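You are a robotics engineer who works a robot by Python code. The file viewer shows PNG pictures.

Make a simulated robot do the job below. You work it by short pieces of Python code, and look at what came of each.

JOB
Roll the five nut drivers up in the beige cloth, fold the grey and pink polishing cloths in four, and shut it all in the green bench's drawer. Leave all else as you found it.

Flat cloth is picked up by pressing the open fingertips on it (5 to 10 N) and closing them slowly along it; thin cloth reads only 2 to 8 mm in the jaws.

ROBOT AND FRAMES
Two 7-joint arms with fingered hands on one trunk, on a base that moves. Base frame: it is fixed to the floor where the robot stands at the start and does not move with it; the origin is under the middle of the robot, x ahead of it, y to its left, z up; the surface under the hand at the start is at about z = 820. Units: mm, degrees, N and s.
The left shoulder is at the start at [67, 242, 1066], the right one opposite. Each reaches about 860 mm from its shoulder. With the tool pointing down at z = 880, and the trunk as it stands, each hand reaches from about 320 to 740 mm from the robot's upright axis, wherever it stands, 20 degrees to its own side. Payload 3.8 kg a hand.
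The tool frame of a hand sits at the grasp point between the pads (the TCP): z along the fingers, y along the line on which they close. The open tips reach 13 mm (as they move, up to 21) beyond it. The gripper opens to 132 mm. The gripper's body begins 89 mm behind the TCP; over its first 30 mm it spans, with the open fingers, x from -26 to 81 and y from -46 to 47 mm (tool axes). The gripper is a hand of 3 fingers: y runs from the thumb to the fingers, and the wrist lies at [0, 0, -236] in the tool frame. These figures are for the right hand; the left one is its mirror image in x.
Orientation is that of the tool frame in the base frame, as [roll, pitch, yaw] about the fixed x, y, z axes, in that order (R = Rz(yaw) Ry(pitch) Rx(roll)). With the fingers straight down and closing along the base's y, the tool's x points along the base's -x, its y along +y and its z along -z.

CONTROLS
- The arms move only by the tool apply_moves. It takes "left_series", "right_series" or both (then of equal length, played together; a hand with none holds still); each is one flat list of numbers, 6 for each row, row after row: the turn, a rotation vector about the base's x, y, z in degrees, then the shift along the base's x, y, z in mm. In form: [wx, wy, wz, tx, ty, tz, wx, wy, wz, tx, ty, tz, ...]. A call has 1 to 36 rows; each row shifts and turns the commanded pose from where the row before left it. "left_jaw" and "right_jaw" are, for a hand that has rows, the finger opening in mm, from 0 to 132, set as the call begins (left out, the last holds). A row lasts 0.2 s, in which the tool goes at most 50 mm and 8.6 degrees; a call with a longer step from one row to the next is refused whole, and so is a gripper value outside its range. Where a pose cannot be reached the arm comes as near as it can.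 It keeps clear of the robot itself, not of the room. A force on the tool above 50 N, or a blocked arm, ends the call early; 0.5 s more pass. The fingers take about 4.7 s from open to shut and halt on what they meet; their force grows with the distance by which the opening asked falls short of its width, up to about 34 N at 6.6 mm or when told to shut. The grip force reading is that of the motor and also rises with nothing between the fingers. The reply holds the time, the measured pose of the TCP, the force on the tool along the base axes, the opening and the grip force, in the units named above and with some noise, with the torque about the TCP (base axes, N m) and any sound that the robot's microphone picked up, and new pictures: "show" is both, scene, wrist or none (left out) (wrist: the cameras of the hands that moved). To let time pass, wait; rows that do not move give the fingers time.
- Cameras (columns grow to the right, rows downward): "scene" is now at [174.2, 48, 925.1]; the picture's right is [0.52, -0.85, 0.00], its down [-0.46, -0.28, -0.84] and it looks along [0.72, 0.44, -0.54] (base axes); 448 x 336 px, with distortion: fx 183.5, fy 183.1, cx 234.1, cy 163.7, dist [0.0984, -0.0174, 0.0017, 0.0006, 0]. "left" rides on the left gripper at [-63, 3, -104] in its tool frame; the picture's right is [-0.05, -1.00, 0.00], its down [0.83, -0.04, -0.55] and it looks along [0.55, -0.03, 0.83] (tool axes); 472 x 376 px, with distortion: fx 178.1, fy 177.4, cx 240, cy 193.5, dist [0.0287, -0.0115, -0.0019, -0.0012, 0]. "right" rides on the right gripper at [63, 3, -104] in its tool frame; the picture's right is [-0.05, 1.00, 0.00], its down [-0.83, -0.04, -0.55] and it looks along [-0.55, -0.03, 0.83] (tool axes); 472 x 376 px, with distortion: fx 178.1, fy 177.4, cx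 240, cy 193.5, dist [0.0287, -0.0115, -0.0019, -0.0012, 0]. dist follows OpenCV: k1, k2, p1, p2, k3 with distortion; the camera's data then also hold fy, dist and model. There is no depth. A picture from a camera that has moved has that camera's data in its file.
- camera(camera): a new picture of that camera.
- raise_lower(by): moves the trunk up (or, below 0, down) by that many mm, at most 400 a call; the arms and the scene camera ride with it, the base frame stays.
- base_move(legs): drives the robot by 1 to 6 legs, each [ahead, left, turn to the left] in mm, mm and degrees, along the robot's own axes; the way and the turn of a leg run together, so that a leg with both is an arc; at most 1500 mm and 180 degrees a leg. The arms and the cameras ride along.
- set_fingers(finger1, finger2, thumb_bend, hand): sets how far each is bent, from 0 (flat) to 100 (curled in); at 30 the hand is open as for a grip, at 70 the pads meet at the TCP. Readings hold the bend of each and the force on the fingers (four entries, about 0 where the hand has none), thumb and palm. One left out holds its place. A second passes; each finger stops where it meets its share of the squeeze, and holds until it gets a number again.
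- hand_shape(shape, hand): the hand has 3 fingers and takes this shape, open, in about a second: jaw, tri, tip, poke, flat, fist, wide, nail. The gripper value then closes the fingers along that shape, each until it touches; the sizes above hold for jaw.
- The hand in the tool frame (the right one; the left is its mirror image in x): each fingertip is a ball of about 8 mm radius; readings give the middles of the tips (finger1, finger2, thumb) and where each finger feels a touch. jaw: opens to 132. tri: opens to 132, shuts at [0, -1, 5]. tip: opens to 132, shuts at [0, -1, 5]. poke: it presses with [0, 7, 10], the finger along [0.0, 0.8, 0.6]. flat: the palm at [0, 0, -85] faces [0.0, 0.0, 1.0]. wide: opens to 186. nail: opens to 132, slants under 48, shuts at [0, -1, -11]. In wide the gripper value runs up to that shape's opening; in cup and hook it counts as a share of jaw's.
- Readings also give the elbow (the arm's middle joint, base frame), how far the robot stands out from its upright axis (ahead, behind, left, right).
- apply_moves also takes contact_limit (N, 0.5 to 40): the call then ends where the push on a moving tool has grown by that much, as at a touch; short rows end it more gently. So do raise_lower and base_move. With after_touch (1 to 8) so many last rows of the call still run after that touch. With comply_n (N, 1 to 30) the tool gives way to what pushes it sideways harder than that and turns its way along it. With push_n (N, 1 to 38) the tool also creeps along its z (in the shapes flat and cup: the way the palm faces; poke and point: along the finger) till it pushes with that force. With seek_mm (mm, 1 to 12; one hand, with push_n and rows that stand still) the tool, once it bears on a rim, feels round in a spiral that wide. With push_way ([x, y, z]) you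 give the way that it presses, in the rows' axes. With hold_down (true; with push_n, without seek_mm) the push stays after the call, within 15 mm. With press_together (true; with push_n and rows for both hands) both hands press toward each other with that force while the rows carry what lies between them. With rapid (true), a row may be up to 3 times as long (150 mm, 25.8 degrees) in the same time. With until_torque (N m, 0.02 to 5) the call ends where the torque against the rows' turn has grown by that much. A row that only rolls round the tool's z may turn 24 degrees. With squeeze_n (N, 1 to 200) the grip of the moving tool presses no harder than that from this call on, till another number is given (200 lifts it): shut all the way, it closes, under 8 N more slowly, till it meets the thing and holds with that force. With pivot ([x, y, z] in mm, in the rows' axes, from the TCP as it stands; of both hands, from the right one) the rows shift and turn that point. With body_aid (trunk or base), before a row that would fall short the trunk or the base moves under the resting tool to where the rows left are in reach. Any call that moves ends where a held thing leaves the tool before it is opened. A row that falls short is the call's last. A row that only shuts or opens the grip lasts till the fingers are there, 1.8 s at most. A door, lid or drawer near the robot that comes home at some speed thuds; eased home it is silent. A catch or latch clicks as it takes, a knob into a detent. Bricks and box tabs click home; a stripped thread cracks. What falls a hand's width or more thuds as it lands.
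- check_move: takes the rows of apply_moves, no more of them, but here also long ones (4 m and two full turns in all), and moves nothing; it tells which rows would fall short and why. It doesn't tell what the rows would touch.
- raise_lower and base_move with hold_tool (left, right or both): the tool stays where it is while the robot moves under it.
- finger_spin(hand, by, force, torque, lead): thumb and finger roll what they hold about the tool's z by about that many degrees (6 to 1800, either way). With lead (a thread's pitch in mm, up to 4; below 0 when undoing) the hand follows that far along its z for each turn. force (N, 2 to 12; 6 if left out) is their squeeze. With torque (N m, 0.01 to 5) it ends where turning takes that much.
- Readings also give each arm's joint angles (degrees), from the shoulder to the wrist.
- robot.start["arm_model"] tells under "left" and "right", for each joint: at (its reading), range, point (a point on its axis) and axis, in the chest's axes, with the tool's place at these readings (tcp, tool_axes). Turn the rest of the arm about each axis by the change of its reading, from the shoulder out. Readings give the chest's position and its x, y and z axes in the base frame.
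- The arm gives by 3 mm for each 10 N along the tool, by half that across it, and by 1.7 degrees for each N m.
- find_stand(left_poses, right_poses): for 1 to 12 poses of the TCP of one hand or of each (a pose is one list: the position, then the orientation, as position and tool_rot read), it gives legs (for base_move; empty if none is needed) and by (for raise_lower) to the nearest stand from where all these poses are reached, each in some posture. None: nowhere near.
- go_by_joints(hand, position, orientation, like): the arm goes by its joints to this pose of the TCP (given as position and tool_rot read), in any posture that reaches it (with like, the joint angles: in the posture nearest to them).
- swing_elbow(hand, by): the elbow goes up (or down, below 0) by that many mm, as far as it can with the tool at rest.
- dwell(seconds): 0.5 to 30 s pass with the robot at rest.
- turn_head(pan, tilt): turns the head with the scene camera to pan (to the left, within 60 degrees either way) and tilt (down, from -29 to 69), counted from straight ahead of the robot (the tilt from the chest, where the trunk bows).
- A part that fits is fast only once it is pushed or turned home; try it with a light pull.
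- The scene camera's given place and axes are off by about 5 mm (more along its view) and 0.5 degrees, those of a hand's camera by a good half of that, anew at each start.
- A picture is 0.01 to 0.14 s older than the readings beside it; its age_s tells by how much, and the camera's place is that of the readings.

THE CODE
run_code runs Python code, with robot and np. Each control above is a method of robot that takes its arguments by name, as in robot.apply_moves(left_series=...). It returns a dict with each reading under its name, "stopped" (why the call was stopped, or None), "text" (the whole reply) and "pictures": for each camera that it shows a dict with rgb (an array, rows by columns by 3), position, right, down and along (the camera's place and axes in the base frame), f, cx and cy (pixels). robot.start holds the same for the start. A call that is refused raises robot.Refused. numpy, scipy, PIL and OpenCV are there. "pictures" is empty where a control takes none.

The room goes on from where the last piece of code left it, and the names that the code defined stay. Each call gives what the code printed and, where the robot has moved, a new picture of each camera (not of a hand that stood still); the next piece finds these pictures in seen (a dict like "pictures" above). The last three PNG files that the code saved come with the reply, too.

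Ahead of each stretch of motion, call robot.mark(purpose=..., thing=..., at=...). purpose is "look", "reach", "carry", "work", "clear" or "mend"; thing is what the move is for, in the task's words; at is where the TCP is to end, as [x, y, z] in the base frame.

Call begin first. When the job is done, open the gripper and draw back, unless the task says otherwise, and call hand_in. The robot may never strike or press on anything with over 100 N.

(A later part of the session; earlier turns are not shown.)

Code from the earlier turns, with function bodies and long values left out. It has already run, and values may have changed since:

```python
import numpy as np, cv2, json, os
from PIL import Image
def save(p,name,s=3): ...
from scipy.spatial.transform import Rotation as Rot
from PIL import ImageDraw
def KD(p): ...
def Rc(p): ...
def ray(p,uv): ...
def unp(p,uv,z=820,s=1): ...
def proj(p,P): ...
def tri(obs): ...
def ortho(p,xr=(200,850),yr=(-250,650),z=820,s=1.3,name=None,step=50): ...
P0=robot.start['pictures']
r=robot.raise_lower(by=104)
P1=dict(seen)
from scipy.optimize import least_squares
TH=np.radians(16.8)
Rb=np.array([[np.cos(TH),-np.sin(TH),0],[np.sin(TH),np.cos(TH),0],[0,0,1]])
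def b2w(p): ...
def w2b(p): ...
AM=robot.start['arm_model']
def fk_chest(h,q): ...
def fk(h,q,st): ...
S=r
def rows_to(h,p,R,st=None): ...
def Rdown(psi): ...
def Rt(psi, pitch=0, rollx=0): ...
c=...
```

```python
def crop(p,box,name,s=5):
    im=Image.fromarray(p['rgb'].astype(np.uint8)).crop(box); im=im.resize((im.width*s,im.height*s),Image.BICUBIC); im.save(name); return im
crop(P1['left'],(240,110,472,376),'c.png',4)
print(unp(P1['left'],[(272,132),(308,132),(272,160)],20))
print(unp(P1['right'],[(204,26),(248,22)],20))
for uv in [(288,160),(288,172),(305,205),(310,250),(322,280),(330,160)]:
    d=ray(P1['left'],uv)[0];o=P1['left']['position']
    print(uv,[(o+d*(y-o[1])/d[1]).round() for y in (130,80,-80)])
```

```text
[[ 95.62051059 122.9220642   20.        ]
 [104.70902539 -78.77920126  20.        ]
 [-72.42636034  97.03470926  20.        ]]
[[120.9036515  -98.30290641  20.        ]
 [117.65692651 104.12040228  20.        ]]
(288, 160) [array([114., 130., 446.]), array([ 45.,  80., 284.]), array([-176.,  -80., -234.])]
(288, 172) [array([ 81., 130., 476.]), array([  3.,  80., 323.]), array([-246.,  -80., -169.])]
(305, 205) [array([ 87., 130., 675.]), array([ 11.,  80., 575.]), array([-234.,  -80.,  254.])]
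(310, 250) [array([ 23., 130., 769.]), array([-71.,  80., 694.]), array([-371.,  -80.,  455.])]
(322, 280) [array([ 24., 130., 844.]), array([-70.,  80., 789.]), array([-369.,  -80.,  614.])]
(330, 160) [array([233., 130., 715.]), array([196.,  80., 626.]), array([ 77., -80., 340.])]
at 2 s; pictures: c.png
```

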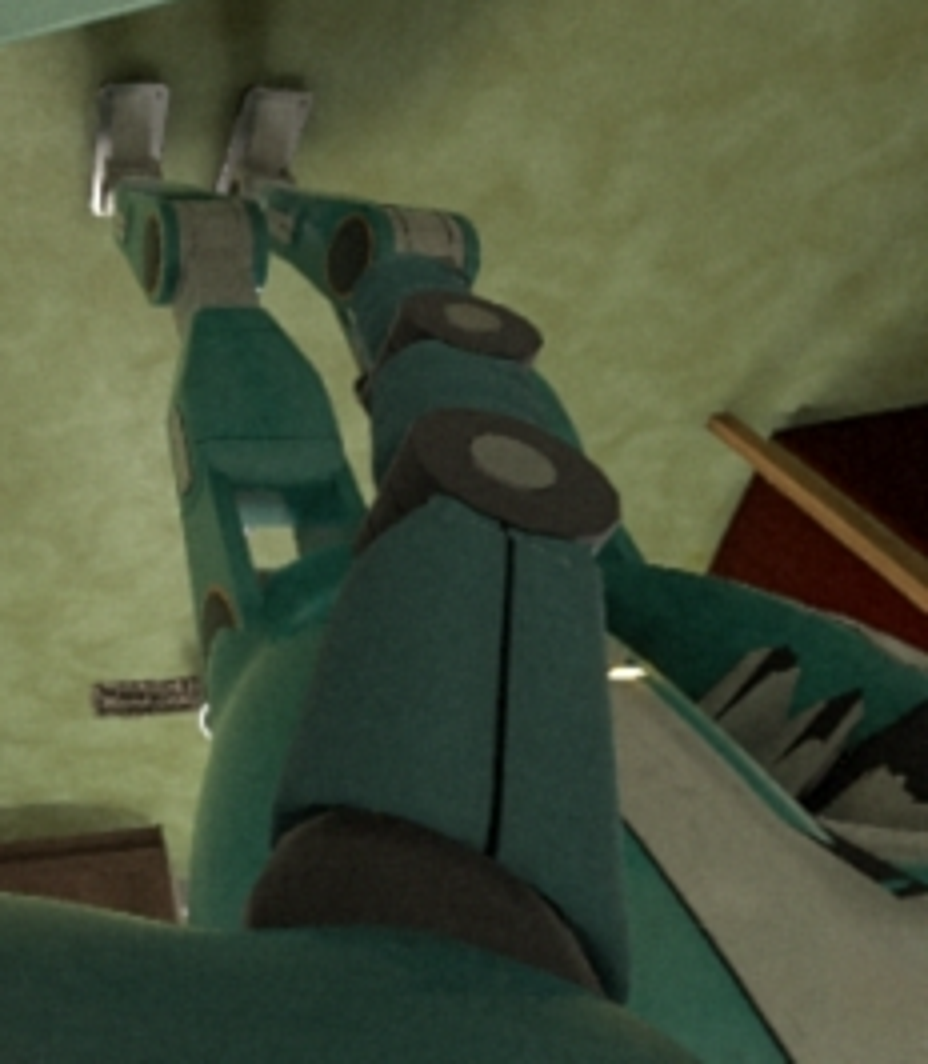

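```python
crop(P1['left'],(0,100,240,376),'c.png',4)
crop(P0['left'],(0,100,240,376),'c2.png',4)
print(unp(P0['left'],[(45,215),(154,255),(165,259),(201,305),(175,320)],0))
```

```text
[[ -523.29673459  1620.56682158     0.        ]
 [ -931.20509159   973.51613445     0.        ]
 [ -981.6143066    892.65345559     0.        ]
 [-1792.88448306   646.36941699     0.        ]
 [-2192.71439375   990.66899141     0.        ]]
at 2 s; pictures: c.png, c2.png
```

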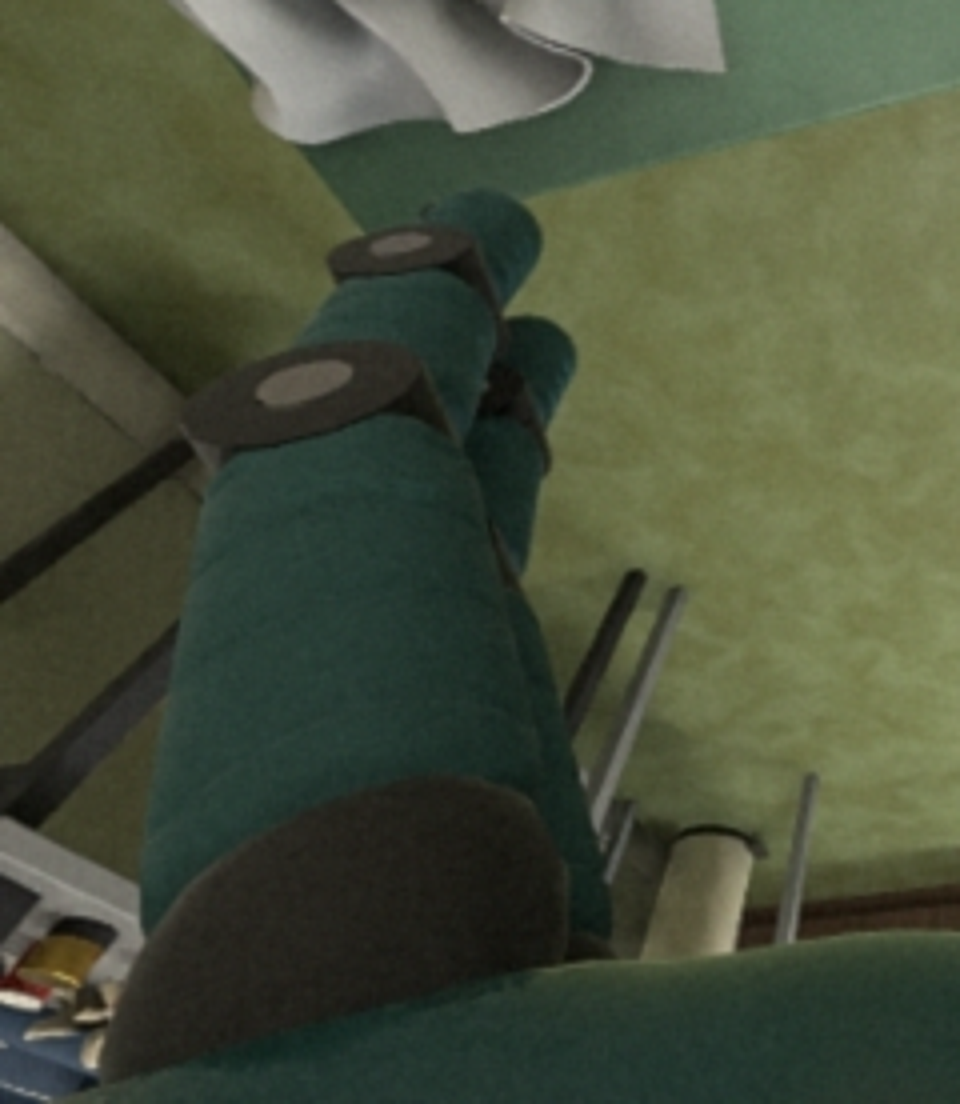

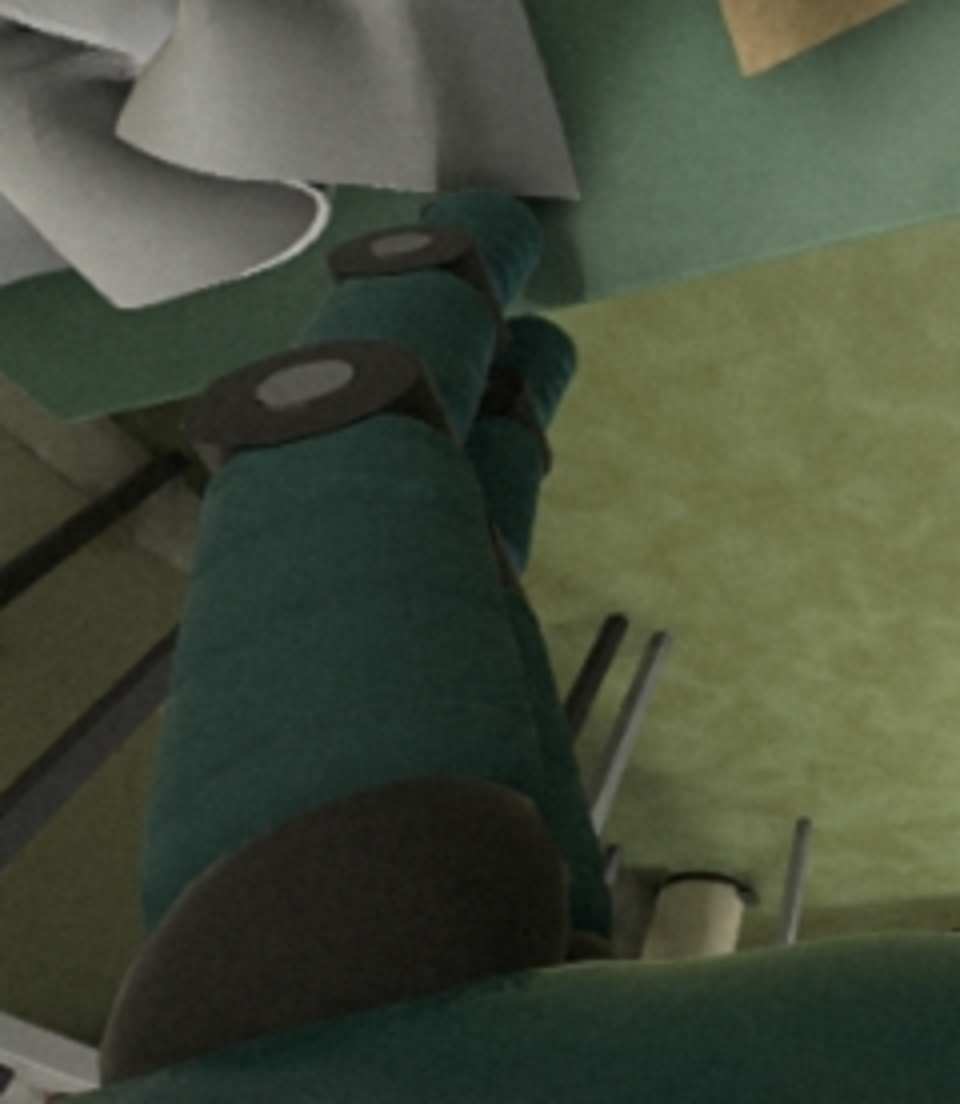

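```python
robot.mark(purpose="reach",thing="green bench with the nut drivers",at=[344,537,943])
r=robot.base_move(legs=[[155,130,16.6]])
print(r['stopped'],r['robot x, y, heading'])
r=robot.turn_head(pan=-5,tilt=48)
S=r
print(r['text'])
```

```text
None [135.5, 153.6, 17.1]
time: 4.9
left_position: [339.5, 539.8, 944.9]
left_tool_rot: [179.9, -0.5, -163.3]
left_force: [-0.3, -0.1, 0.6]
left_wrist_torque: [0.01, -0.05, 0.0]
left_opening: 132.0
left_gripper_force: 0.2
left_shape: jaw
left_bend: [30.0, 30.0, 30.0]
left_finger forces: [0.0, 0.0, 0.0, 0.0, 0.0, 0.0]
left_fingertips: [[-11.8, 74.2, 5.0], [12.4, 73.1, 5.0], [-0.1, -75.8, 3.7]]
left_joint angles: [37.6, 82.3, -26.9, 132.9, -91.7, 95.0, -32.9]
left_elbow: [96.2, 709.9, 1157.9]
right_position: [475.7, 302.2, 1042.1]
right_tool_rot: [179.5, 0.3, -163.3]
right_force: [-0.1, -0.1, 0.0]
right_wrist_torque: [0.02, -0.02, 0.0]
right_opening: 132.0
right_gripper_force: 0.0
right_shape: jaw
right_bend: [30.0, 30.0, 30.0]
right_finger forces: [0.1, 0.1, 0.1, 0.0, 0.0, 0.1]
right_fingertips: [[11.5, 74.3, 4.8], [-11.4, 74.7, 4.9], [-0.1, -74.3, 4.0]]
right_joint angles: [95.6, 26.3, -60.0, 98.7, 92.7, -102.1, 2.1]
right_elbow: [541.1, 16.1, 1212.1]
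trunk travel left (down, up): [-481.0, 0.0]
robot x, y, heading: [135.5, 153.6, 17.1]
stands out: [430.0, 280.0, 610.0, 320.0]
chest position: [119.1, 146.4, 1183.5]
chest axes: [[0.9499, 0.2881, -0.1214], [-0.2903, 0.9569, -0.0001], [0.1161, 0.0353, 0.9926]]
head pan, tilt: [-4.9, 48.1]
at 5 s; pictures: scene, right, left
```

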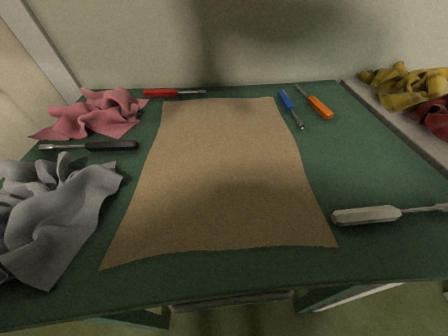

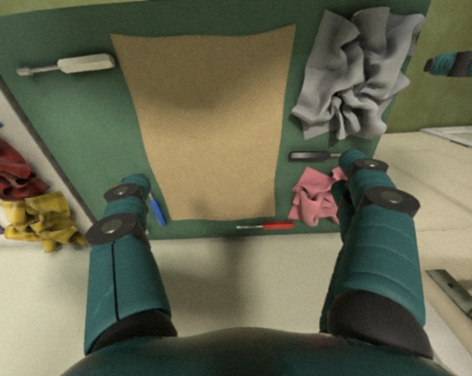

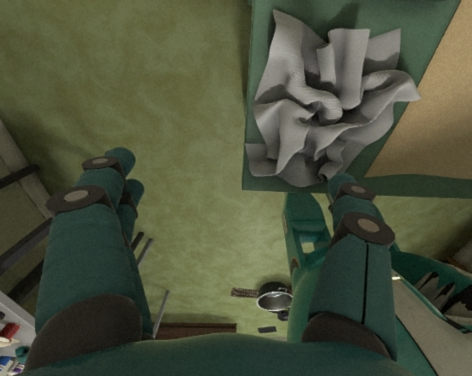

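```python
def B(p):
    q=dict(p)
    for k in('position','right','down','along'): q[k]=w2b(p[k])
    return q
def snap(*names):
    out={}
    for n in names or ('scene',):
        out[n]=B(robot.camera(camera=n)['pictures'][n])
    return out
def snapavg(n,k=4):
    ps=[B(robot.camera(camera=n)['pictures'][n]) for i in range(k)]
    q=dict(ps[0]); q['rgb']=np.mean([p['rgb'].astype(float) for p in ps],0)
    for kk in('position','right','down','along'): q[kk]=np.mean([p[kk] for p in ps],0)
    return q
def bright(p,g=0.7):
    q=dict(p); q['rgb']=255*(np.array(p['rgb'],float)/255)**g; return q
P2={k:B(v) for k,v in seen.items()}
print({k:v['position'].round(1) for k,v in P2.items()})
ortho(bright(P2['scene']),(370,860),(-240,440),z=827,s=2,name='o1.png')
ortho(bright(P2['right']),(370,860),(-240,440),z=827,s=2,name='o2.png')
save(bright(P2['scene']),'s.png')
```

```text
{'scene': array([ 363.4,   99.2, 1038.8]), 'right': array([ 480.2,  154.5, 1145.9]), 'left': array([ 543.8,  422.4, 1048.5])}
at 5 s; pictures: o1.png, o2.png, s.png
```

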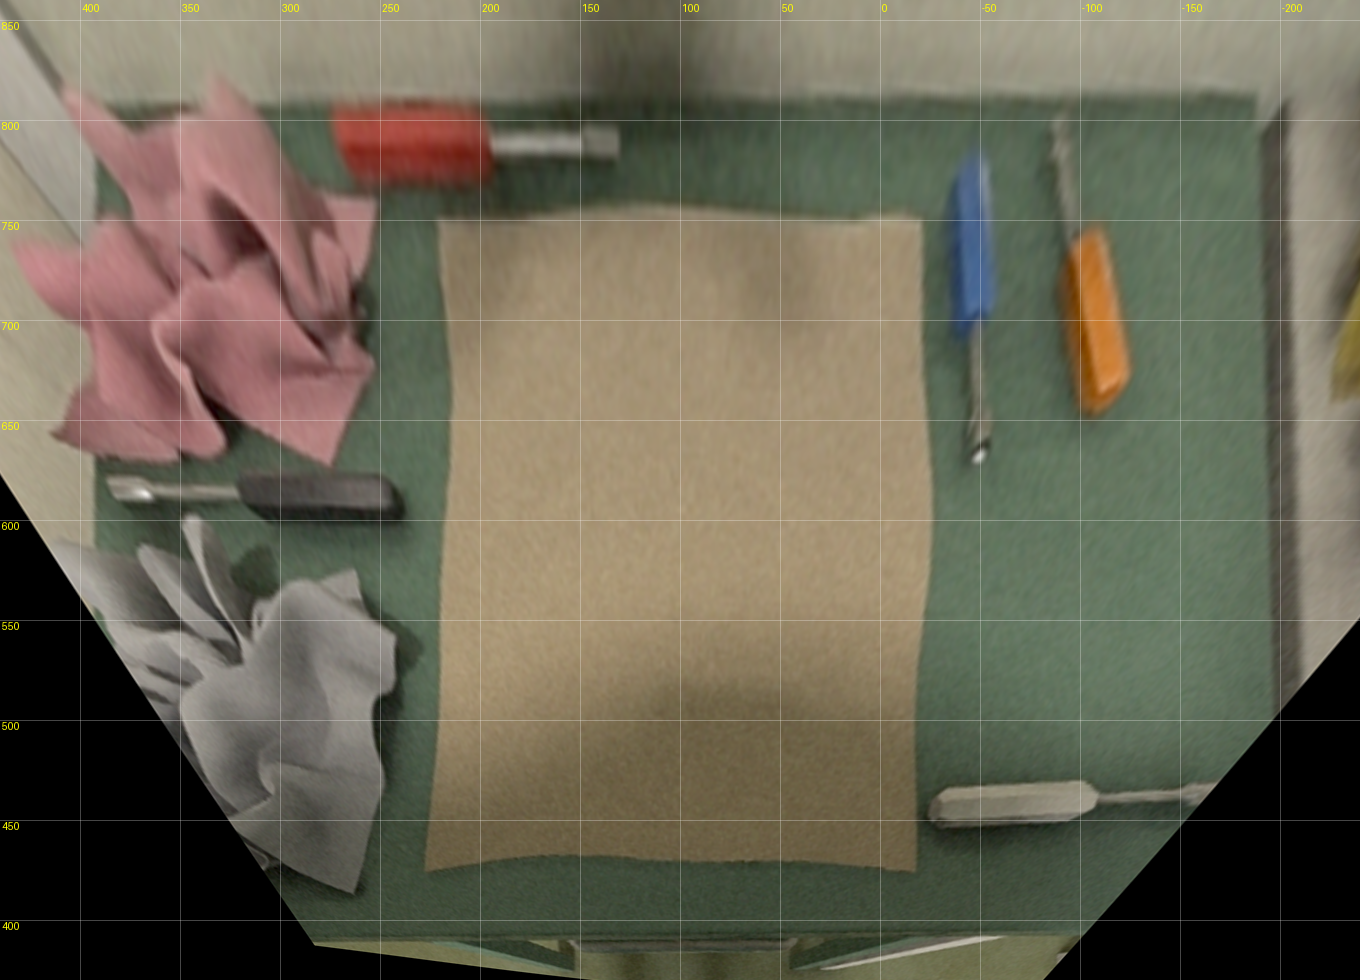

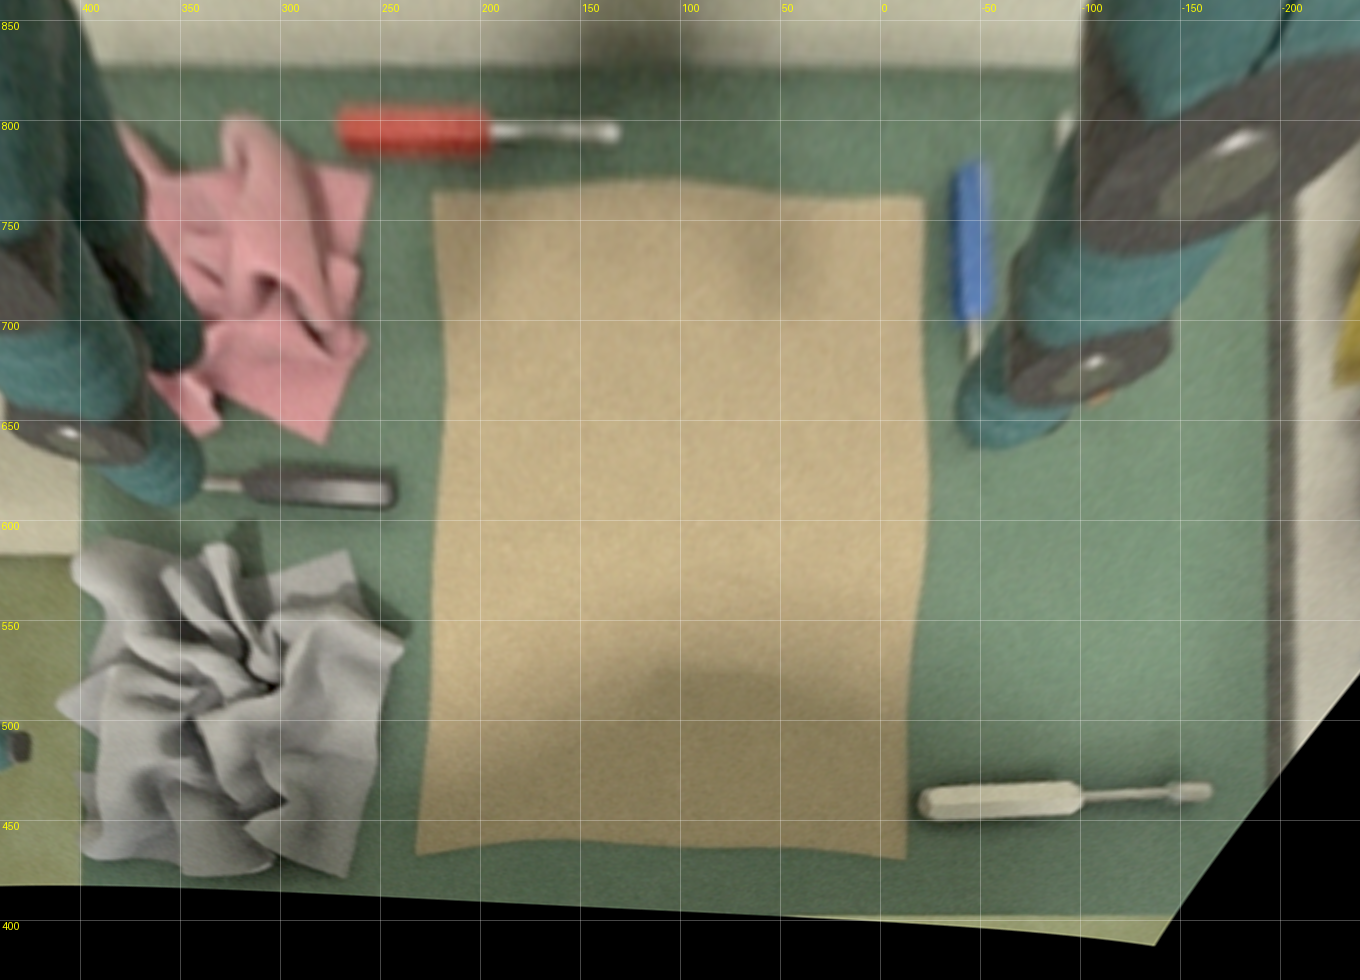

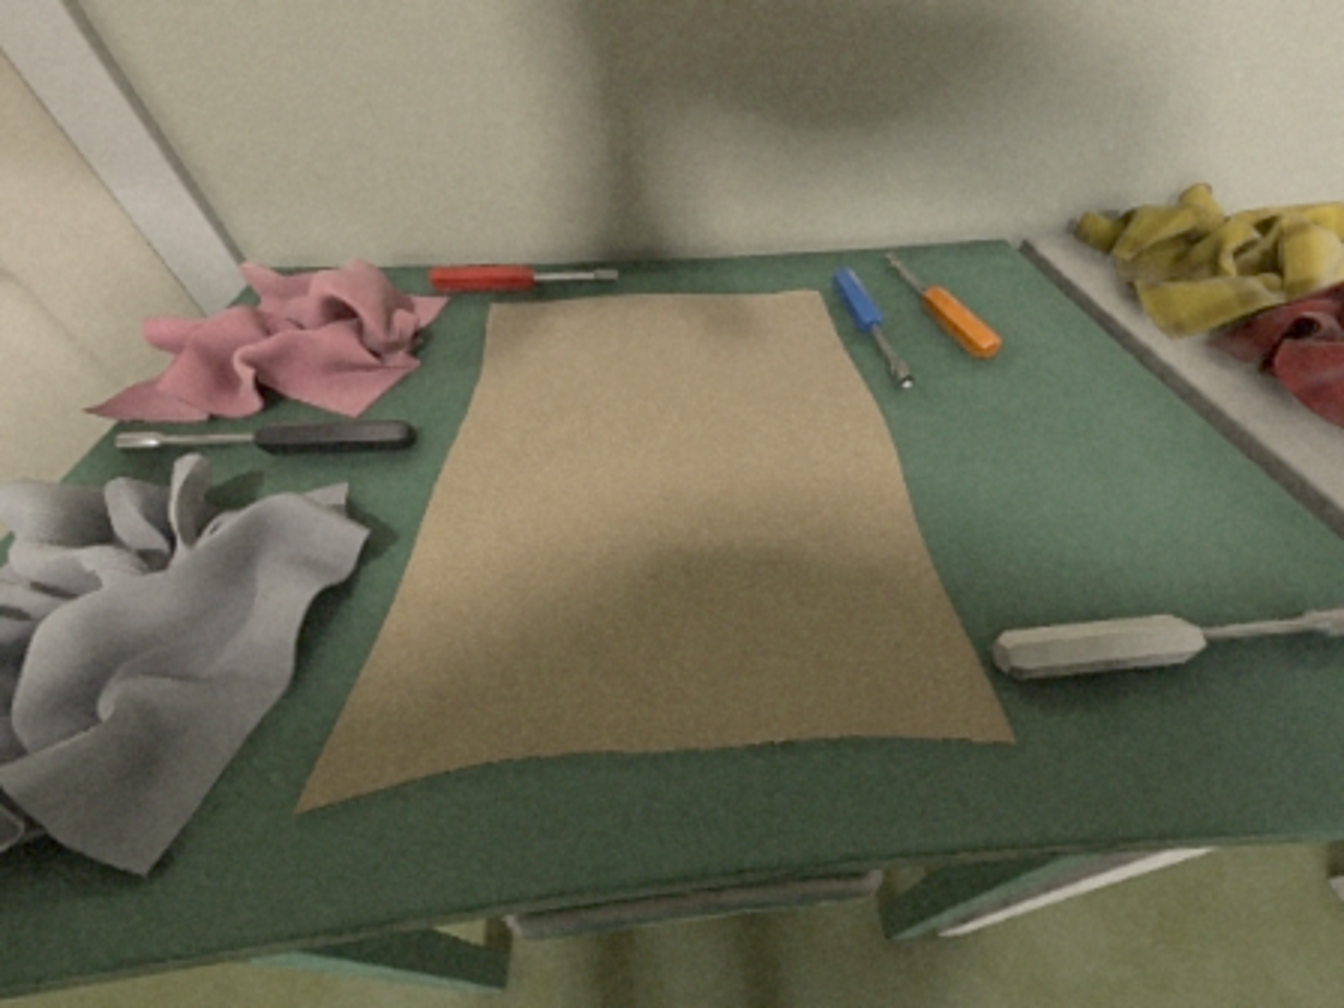

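```python
views={'s0':B(P0['scene']),'r0':B(P0['right']),'l0':B(P0['left']),'s1':B(P1['scene']),'r1':B(P1['right']),'l1':B(P1['left']),'s2':P2['scene'],'r2':P2['right'],'l2':P2['left']}
def f3(x,y): return ((x+.5)/3-.5,(y+.5)/3-.5)
guess={'FR':[428,-17,819],'FL':[431,233,819],'BR':[772,-26,819],'BL':[772,226,819],'G1':[418,267,821],'P1':[640,281,821],'P2':[782,258,821]}
tiles=[];lab=[]
for vn,p in views.items():
    for k,X in guess.items():
        uv=proj(p,X)[0];H,W=p['rgb'].shape[:2]
        if 8<uv[0]<W-8 and 8<uv[1]<H-8:
            x0,y0=int(uv[0])-12,int(uv[1])-12
            im=Image.fromarray(bright(p)['rgb'].astype(np.uint8)).crop((x0,y0,x0+25,y0+25)).resize((175,175),Image.BICUBIC)
            d=ImageDraw.Draw(im,'RGBA');d.text((2,2),f"{vn} {k} {x0},{y0}",fill=(255,255,0))
            for g in range(5,25,5):
                d.line([(g*7+3,15),(g*7+3,175)],fill=(255,255,255,50));d.line([(0,g*7+3),(175,g*7+3)],fill=(255,255,255,50))
            tiles.append(im)
n=8;M=Image.new('RGB',(n*178,((len(tiles)+n-1)//n)*178))
for i,t in enumerate(tiles): M.paste(t,((i%n)*178,(i//n)*178))
M.save('m.png')
```

```text
at 5 s; pictures: m.png
```

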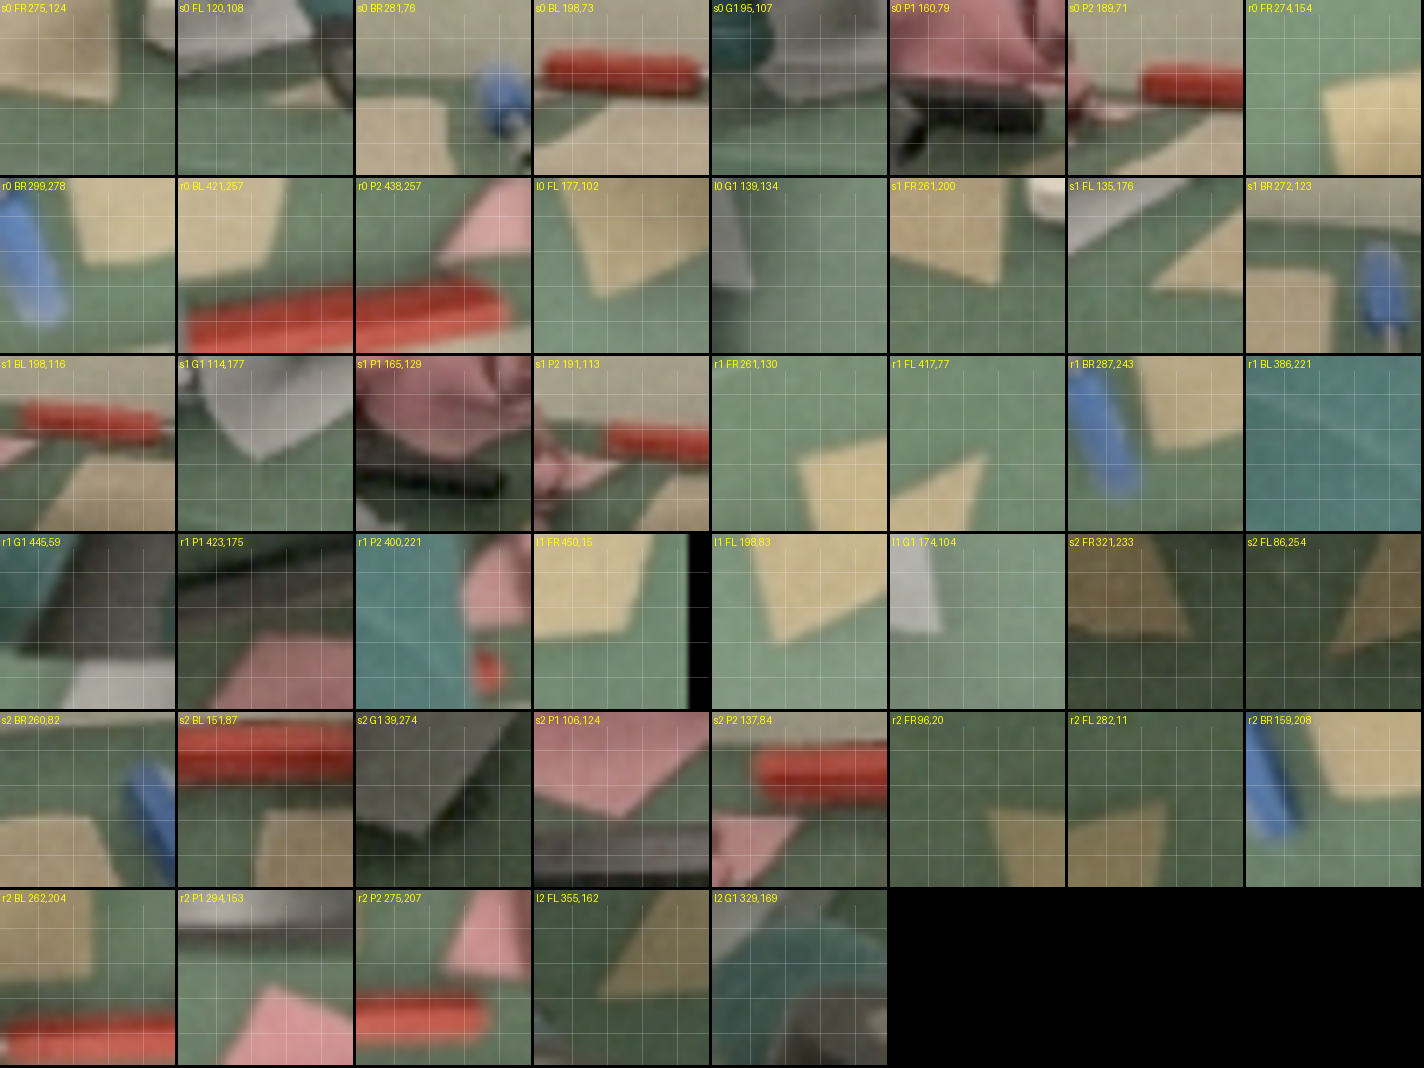

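```python
raw=[('s0','FR',275,124,116,103),('s0','FL',120,108,262,103),('s0','BR',281,76,446,98),('s0','BL',198,73,616,100),('r0','FR',274,154,1322,90),
('r0','BR',299,278,85,264),('r0','BL',421,257,266,267),('r0','P2',438,257,436,264),('l0','FL',177,102,599,299),('l0','G1',139,134,755,291),('s1','FR',261,200,999,286),('s1','FL',135,176,1149,289),('s1','BR',272,123,1336,274),
('s1','BL',198,116,88,455),('s1','G1',114,177,259,461),('s1','P2',191,113,622,462),('r1','FR',261,130,797,457),('r1','FL',417,77,988,452),('r1','BR',287,243,1157,451),
('r1','P1',423,175,259,632),('l1','FR',450,15,626,631),('l1','FL',198,83,778,645),('l1','G1',174,104,943,633),('s2','FR',321,233,1194,638),('s2','FL',86,254,1331,655),
('s2','BR',260,82,91,816),('s2','BL',151,87,266,810),('s2','G1',39,274,423,839),('s2','P1',106,124,621,818),('s2','P2',137,84,803,817),('r2','FR',96,20,987,807),('r2','FL',282,11,1168,798),('r2','BR',159,208,1339,798),
('r2','BL',262,204,93,977),('r2','P1',294,153,271,984),('r2','P2',275,207,441,974),('l2','FL',355,162,597,998)]
OBS=[(v,k,np.array([x0+(mx%178+.5)/7-.5,y0+(my%178+.5)/7-.5])) for v,k,x0,y0,mx,my in raw]
def corr(p,c):
    R=Rc(p); q=dict(p); q['position']=np.array(p['position'])+np.array(c[:3])@R
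    R2=Rot.from_rotvec(np.radians(c[3:6])).as_matrix().T@R
    q['right'],q['down'],q['along']=R2; return q
keys=list(guess); vns=list(views)
def res(x):
    C={'s':x[0:6],'r':x[6:12],'l':x[12:18]}; X=x[18:18+3*len(keys)].reshape(-1,3); D=x[18+3*len(keys):].reshape(-1,3)
    out=[]
    for v,k,uv in OBS:
        p=corr(views[v],C[v[0]]); p['position']=p['position']+D[vns.index(v)]
        out+=list((proj(p,X[keys.index(k)])[0]-uv)/0.4)
    out+=list(C['s']/[4,4,6,.5,.5,.5])+list(C['r']/[2.5,2.5,3,.3,.3,.3])+list(C['l']/[2.5,2.5,3,.3,.3,.3])
    for i,v in enumerate(vns): out+=list(D[i]/(0.5 if v[0]=='s' else 1.5))
    out+=list((X[:4,2]-X[:4,2].mean())/0.5)
    return np.array(out)
x0=np.r_[np.zeros(18),np.array([guess[k] for k in keys],float).ravel(),np.zeros(3*len(vns))]
so=least_squares(res,x0);x=so.x
np.set_printoptions(suppress=True,precision=2,linewidth=150)
print(x[:18].reshape(3,6));print(dict(zip(keys,x[18:39].reshape(-1,3).round(1).tolist())));print(x[39:].reshape(-1,3));print(np.sqrt(np.mean(so.fun[:2*len(OBS)]**2))*.4)
CAL={'scene':x[0:6],'right':x[6:12],'left':x[12:18]}
```

```text
[[-2.14  0.56  1.46  0.39  0.28  0.35]
 [-0.69  0.18 -1.7   0.04 -0.11 -0.22]
 [ 2.17 -1.94  1.12  0.09  0.27 -0.03]]
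{'FR': [427.6, -20.7, 817.9], 'FL': [429.5, 233.6, 818.0], 'BR': [771.8, -28.3, 817.9], 'BL': [772.7, 226.5, 817.9], 'G1': [417.7, 269.2, 820.3], 'P1': [643.1, 283.0, 816.8], 'P2': [780.6, 256.2, 819.6]}
[[-0.04  0.06 -0.17]
 [ 0.53 -0.68  0.62]
 [ 0.11  0.51 -0.45]
 [ 0.17  0.03  0.18]
 [-1.06  0.43 -1.17]
 [-0.59 -0.5  -0.23]
 [-0.14 -0.01  0.02]
 [ 0.23  0.15  0.94]
 [ 0.92 -0.63  0.05]]
0.1775203895277413
at 5 s; pictures: none, as the robot has not moved
```

```python
from scipy.spatial.transform import Slerp
ZT=817.0
def B(p,name=None):
    q=dict(p)
    for k in('position','right','down','along'): q[k]=w2b(p[k])
    if name: q=corr(q,CAL[name])
    return q
def snap(n,k=3):
    ps=[B(robot.camera(camera=n)['pictures'][n],n) for i in range(k)]
    q=dict(ps[0]); q['rgb']=np.mean([p['rgb'].astype(float) for p in ps],0)
    q['position']=np.mean([p['position'] for p in ps],0)
    return q
def pose(h,st=None):
    st=st or S
    return w2b(st[h+'_position']), Rb.T@Rot.from_euler('xyz',st[h+'_tool_rot'],degrees=True).as_matrix()
def tips(h,st=None):
    st=st or S; p,R=pose(h,st); return p+np.array(st[h+'_fingertips'])@R.T
def dense(h,wps,blend=40,start=None):
    p0,R0=start or pose(h); ps=[p0];Rs=[R0]
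    for w in wps:
        if isinstance(w,tuple): p,R=w
        else: p,R=w,None
        ps.append(np.array(p,float)); Rs.append(Rs[-1] if R is None else R)
    ps=np.array(ps); RR=Rot.from_matrix(np.array(Rs))
    ang=np.degrees((RR[1:]*RR[:-1].inv()).magnitude()); L=np.linalg.norm(np.diff(ps,axis=0),axis=1)
    c=np.maximum(np.maximum(L,ang*50/8.6),1e-3); t=np.r_[0,np.cumsum(c)]
    T=np.linspace(0,t[-1],400); P=np.c_[[np.interp(T,t,ps[:,i]) for i in range(3)]].T
    if blend>0 and len(ps)>2:
        k=int(min(blend/t[-1]*400/2,60))
        if k>0:
            ext=np.r_[2*P[0]-P[k:0:-1],P,2*P[-1]-P[-2:-k-2:-1]]
            P=np.c_[[np.convolve(ext[:,i],np.ones(2*k+1)/(2*k+1),'valid') for i in range(3)]].T
    return T,P,Slerp(t,RR)
def ease(n,e=0.25):
    s=np.linspace(0,1,2001); v=np.minimum(1,np.minimum(s,1-s)/e*0.7+0.3) if e>0 else np.ones_like(s)
    c=np.r_[0,np.cumsum((v[1:]+v[:-1])/2)];c/=c[-1]; return np.interp(np.linspace(0,1,n+1),s,c)
def mkrows(D,n,e=0.25):
    T,P,sl=D; s=np.clip(ease(n,e)*T[-1],0,T[-1]); p=np.c_[[np.interp(s,T,P[:,i]) for i in range(3)]].T; R=sl(s)
    w=(R[1:]*R[:-1].inv()).as_rotvec(degrees=True); return np.c_[b2w(w),b2w(np.diff(p,axis=0))]
def series(left=None,right=None,v=42,n=None,blend=40,e=0.25,nmin=1,start={}):
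    D={h:dense(h,w,blend,start.get(h)) for h,w in(('left',left),('right',right)) if w is not None}
    if n is None:
        n=nmin
        while True:
            rw={h:mkrows(D[h],n,e) for h in D}
            if all(np.linalg.norm(a[:,3:],axis=1).max()<=v and np.linalg.norm(a[:,:3],axis=1).max()<=min(8.4,max(v,12)/50*8.6*1.15) for a in rw.values()): break
            n+=1
    return {h:mkrows(D[h],n,e) for h in D}
def chk(left=None,right=None,**k):
    rw=series(left,right,**k); c=robot.check_move(**{h+'_series':a.ravel().tolist() for h,a in rw.items()}); return c['text'].split('\n')[0] if c['text'].startswith('every') else c['text']
def rep(r=None):
    r=r or S
    print('t',r['time'],'stopped:',r['stopped'],{k:r[k] for k in r if 'sound' in k or 'short' in k or 'heard' in k})
    for h in('left','right'):
        p,R=pose(h,r); print(' ',h,p.round(1),'z',R[:,2].round(2),'y',R[:,1].round(2),'F',w2b(r[h+'_force']).round(1),'open',r[h+'_opening'],'grip',r[h+'_gripper_force'],'ff',r[h+'_finger forces'],'tipz',(tips(h,r)[:,2]).round(1),'q',np.round(r[h+'_joint angles']).astype(int).tolist())
def run(rw,lj=None,rj=None,hold=0,quiet=False,**kw):
    global S
    a={}
    for h,x in rw.items():
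        x=np.r_[np.array(x,float).reshape(-1,6),np.zeros((hold,6))]; a[h+'_series']=np.round(x,3).ravel().tolist()
    if lj is not None: a['left_jaw']=lj
    if rj is not None: a['right_jaw']=rj
    S=robot.apply_moves(**a,**kw)
    if not quiet: rep()
    return S
def go(left=None,right=None,lj=None,rj=None,v=42,n=None,blend=40,e=0.25,hold=0,nmin=1,quiet=False,start={},**kw):
    return run(series(left,right,v,n,blend,e,nmin,start),lj,rj,hold,quiet,**kw)
def mark(purpose,thing,at): robot.mark(purpose=purpose,thing=thing,at=[round(float(a)) for a in b2w(at)])
sc=snap('scene');rc=snap('right')
ortho(bright(sc),(370,860),(-240,440),z=826,s=2,name='o1.png',step=20)
ortho(bright(rc),(370,860),(-240,440),z=826,s=2,name='o2.png',step=20)
print(chk(right=[([460,-80,900],Rt(180)),[460,-80,835],[460,-80,900],[609,125,900],[609,125,835]]))
print(chk(left=[([700,260,940],Rt(180,12)),[785,217,900]]), chk(left=[([700,260,940],Rt(180,12)),[794,217,835]]))
print(chk(right=[([720,-46,900],Rt(90)),[720,-46,835]]))
```

```text
every row is in reach
every row is in reach every row is in reach
every row is in reach
at 5 s; pictures: scene, o1.png, o2.png
```

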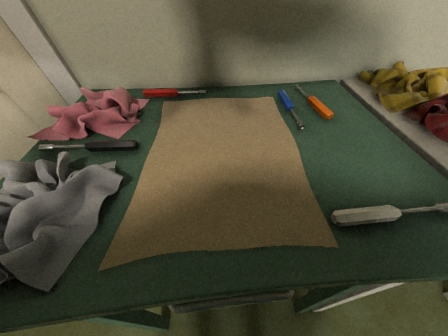

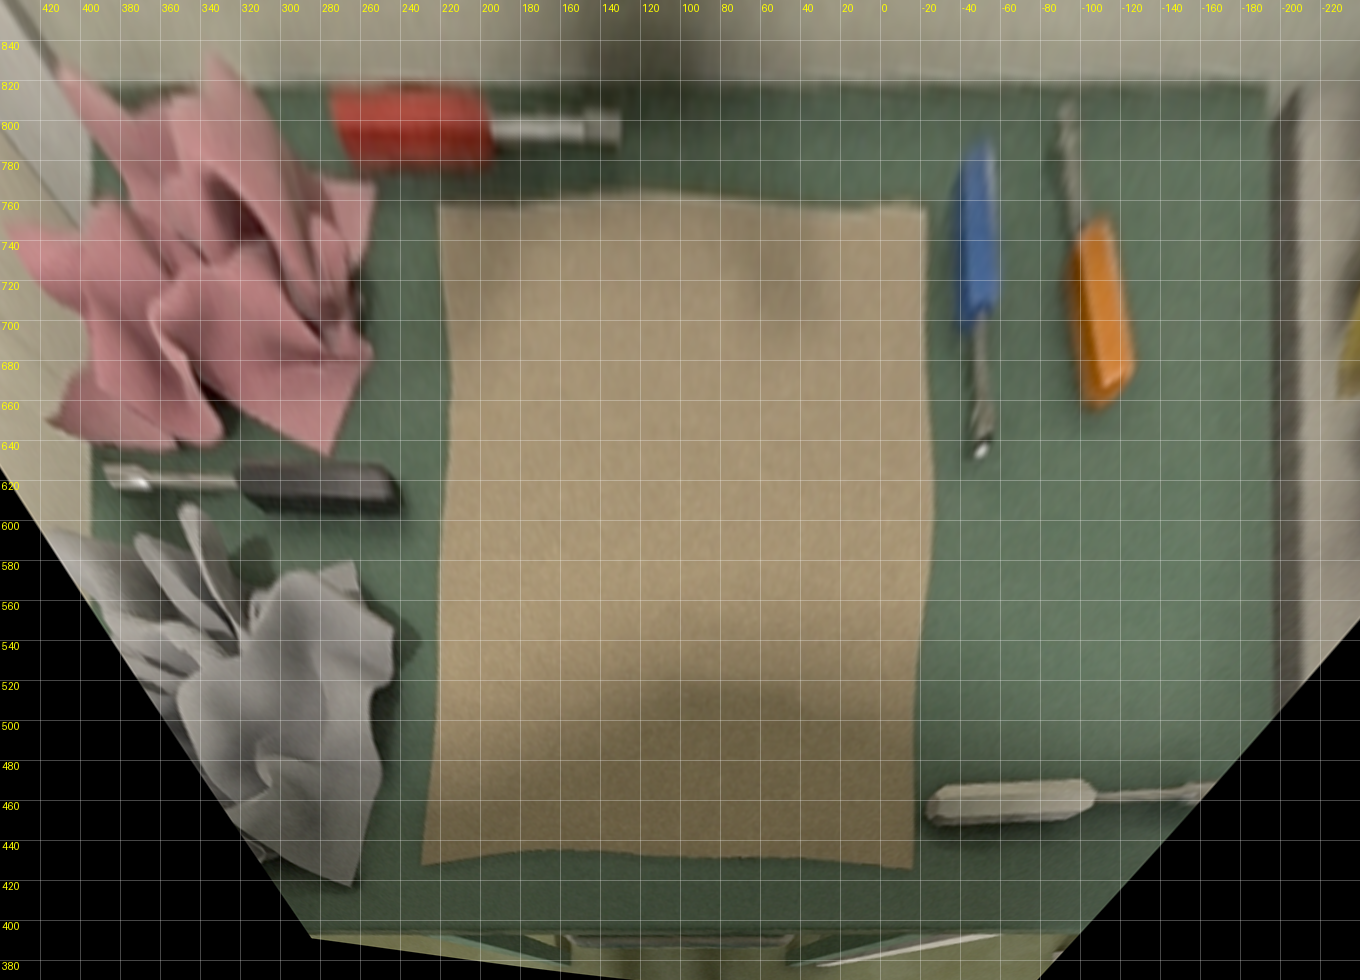

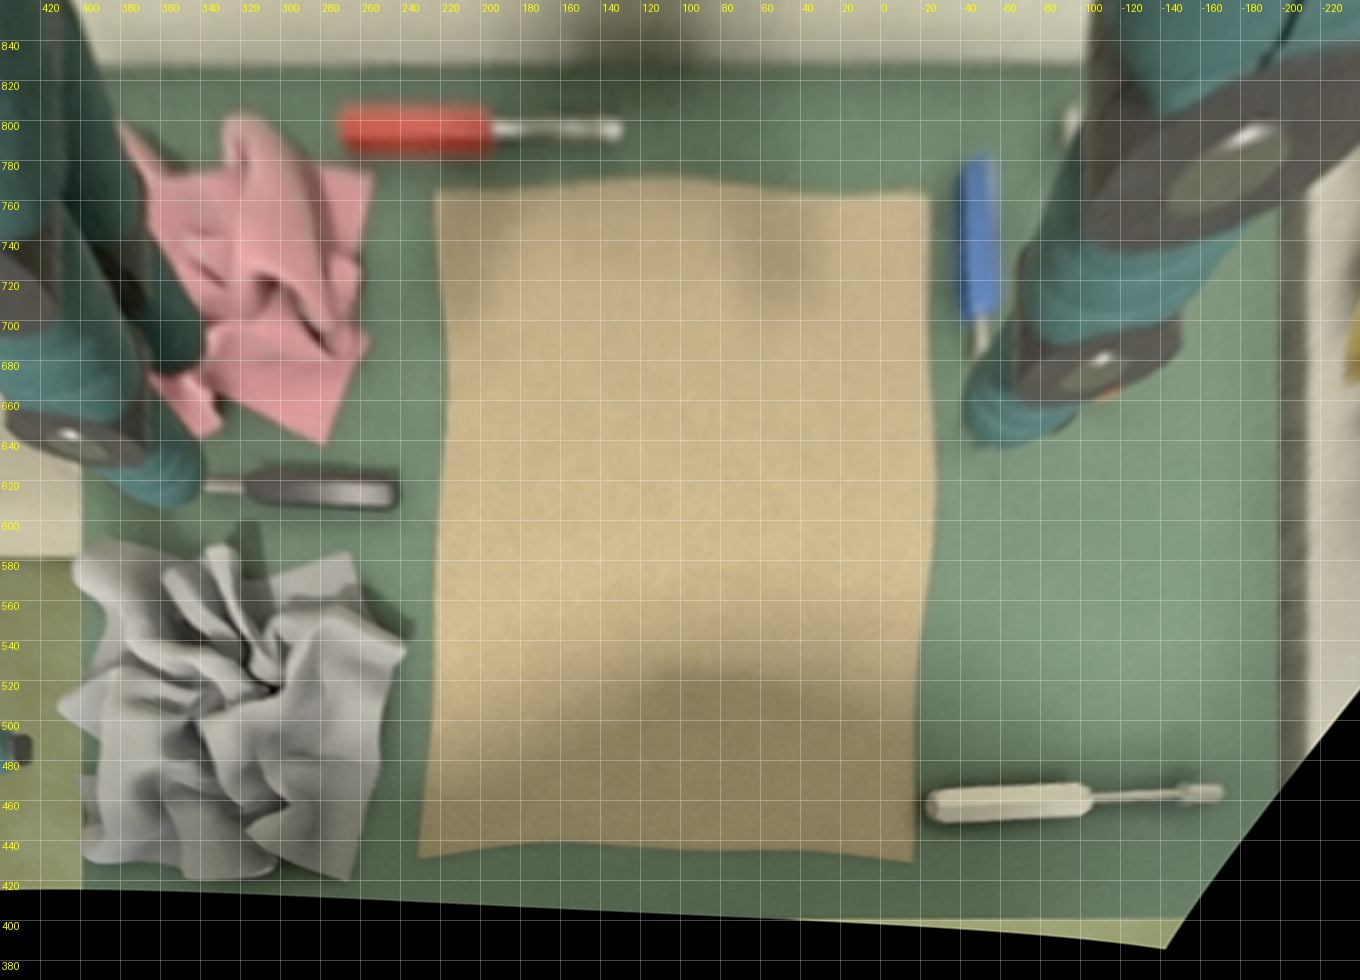

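```python
mark("reach","white and red nut drivers",[460,-86,870])
RL=Rt(180,11);RW=Rt(182.5)
go(left=[([700,260,935],Rt(160,8)),(np.array([796,214,830])-RL[:,2]*45,RL)],right=[([470,-60,930],Rt(170)),([460,-86,872],RW)],lj=36,rj=36,v=36,blend=80)
print(S['left_fingertips'],S['right_fingertips'])
def show(h,pts,name,s=3,p=None,g=0.75):
    p=p or snap(h); im=Image.fromarray(bright(p,g)['rgb'].astype(np.uint8)); im=im.resize((im.width*s,im.height*s),Image.BICUBIC); d=ImageDraw.Draw(im)
    for q in pts:
        u,v=(proj(p,q)[0]+.5)*s-.5; d.ellipse([u-4,v-4,u+4,v+4],outline=(0,255,255))
    im.save(name); return p
show('right',[[461,-106,826],[457,-23,826],[464,-172,826],[460,-86,826]]+list(tips('right')),'r.png',2)
show('left',[[796,194,826],[796,272,826],[796,130,826],[796,214,826]]+list(tips('left')),'l.png',2)
```

```text
t 8.7 stopped: None {}
  left [786.9 214.7 873.5] z [ 0.19 -0.   -0.98] y [-0.98 -0.   -0.19] F [0.1 0.3 0.3] open 36.7 grip 0.2 ff [0.0, 0.0, 0.0, 0.0, 0.0, 0.0] tipz [863.6 863.2 874.7] q [73, 26, -50, 60, -124, 87, 41]
  right [460.  -86.2 872.6] z [ 0.  0. -1.] y [-1.   -0.05 -0.  ] F [-0.1  0.1  0.1] open 35.8 grip 0.2 ff [0.1, 0.0, 0.1, 0.1, 0.0, 0.0] tipz [868.  868.8 868.5] q [64, 67, -69, 138, 74, -85, -98]
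[[-12.1, 25.0, 5.2], [12.8, 24.7, 5.7], [-0.1, -27.8, 4.2]] [[12.0, 26.1, 4.6], [-12.6, 26.2, 3.8], [0.4, -27.6, 4.1]]
at 9 s; pictures: scene, right, left, r.png, l.png
```

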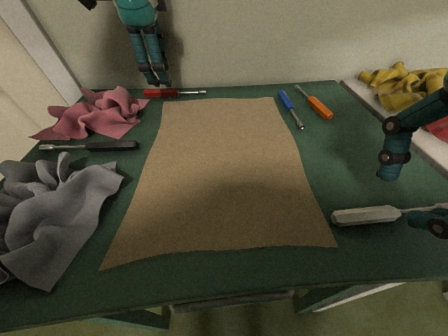

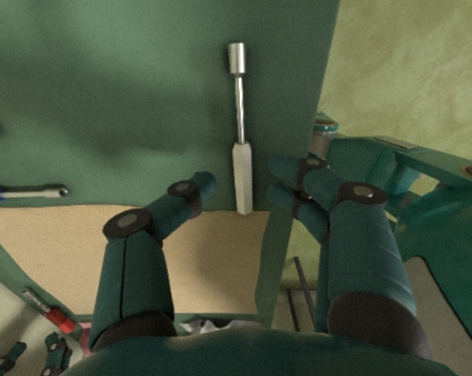

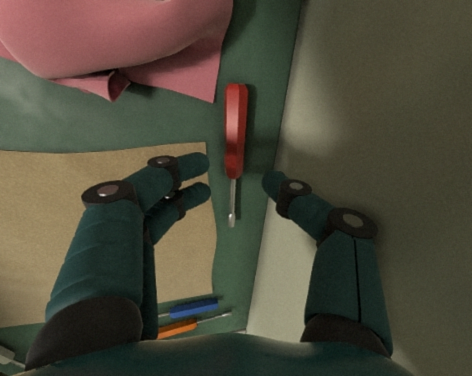

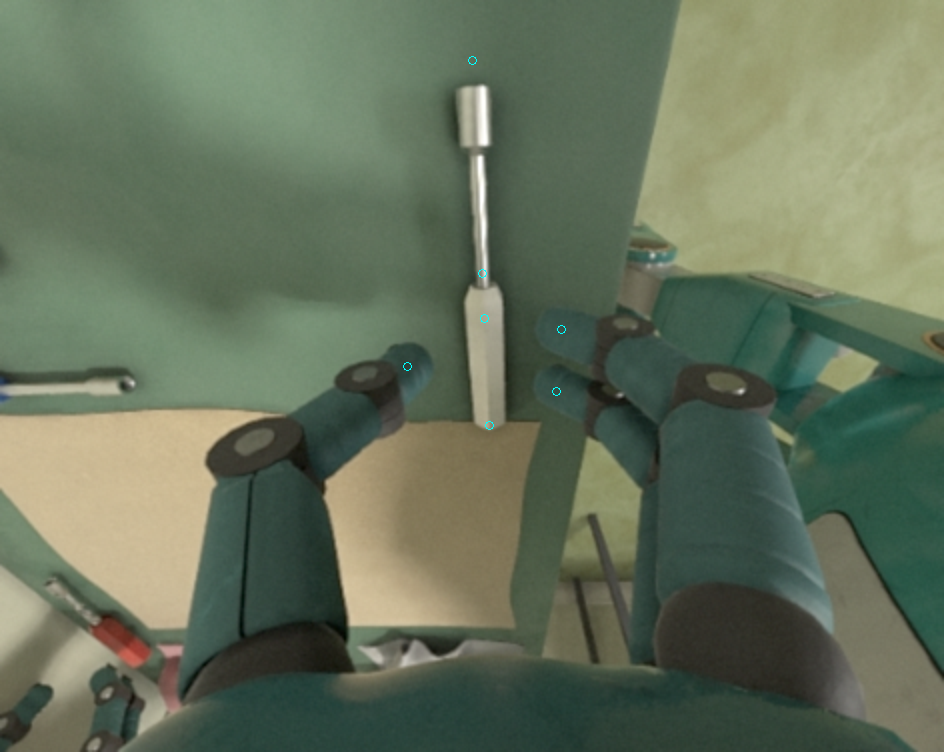

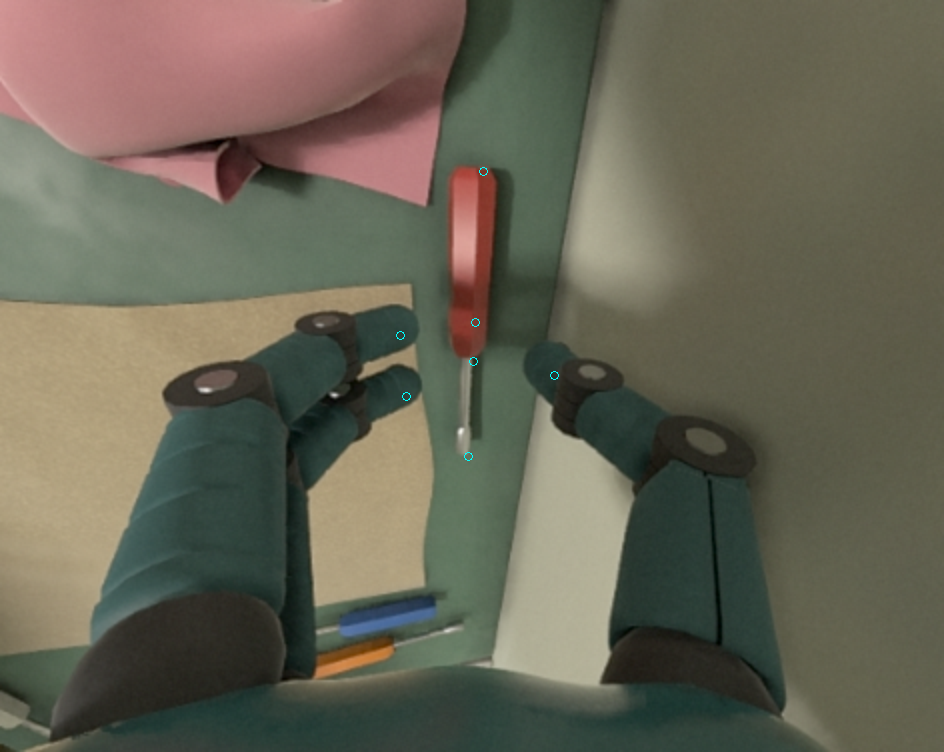

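```python
lc=snap('left');rc=snap('right')
def intool(h,p,uv,xt,s=2):
    P,R=pose(h); d=R.T@ray(p,(np.array(uv)+.5)/s-.5)[0]; o=R.T@(p['position']-P); return o+d*(xt-o[0])/d[0]
print('thumb PIP',intool('left',lc,(705,441),-11),'DIP',intool('left',lc,(592,372),-9), 'rim',intool('left',lc,(756,462),-11))
print('f PIP',intool('left',lc,(216,381),-23),'DIP',intool('left',lc,(326,321),-21),'rim',intool('left',lc,(164,393),-23))
s0=corr(views['s0'],CAL['scene']);s1=corr(views['s1'],CAL['scene'])
crop(bright(s0),(150,180,400,300),'c.png',5)
print(unp(lc,[(600,10),(550,320),(495,655)],817,2))
print(unp(lc,[(473,167),(467,357),(463,455)],826,2), unp(rc,[(474,85),(483,285),(489,428)],826,2))
```

```text
thumb PIP [-11.   -53.06 -40.14] DIP [ -9.   -35.96  -7.38] rim [-11.   -60.88 -46.39]
f PIP [-23.    51.74 -41.97] DIP [-21.    43.44  -6.23] rim [-23.    58.17 -46.7 ]
[[ 833.88  317.87  817.  ]
 [ 835.66  210.4   817.  ]
 [ 840.38 -194.24  817.  ]]
[[792.17 273.29 826.  ]
 [792.65 196.55 826.  ]
 [792.63 131.68 826.  ]] [[ 463.65 -166.09  826.  ]
 [ 460.62 -101.13  826.  ]
 [ 457.06  -20.9   826.  ]]
at 9 s; pictures: c.png
```

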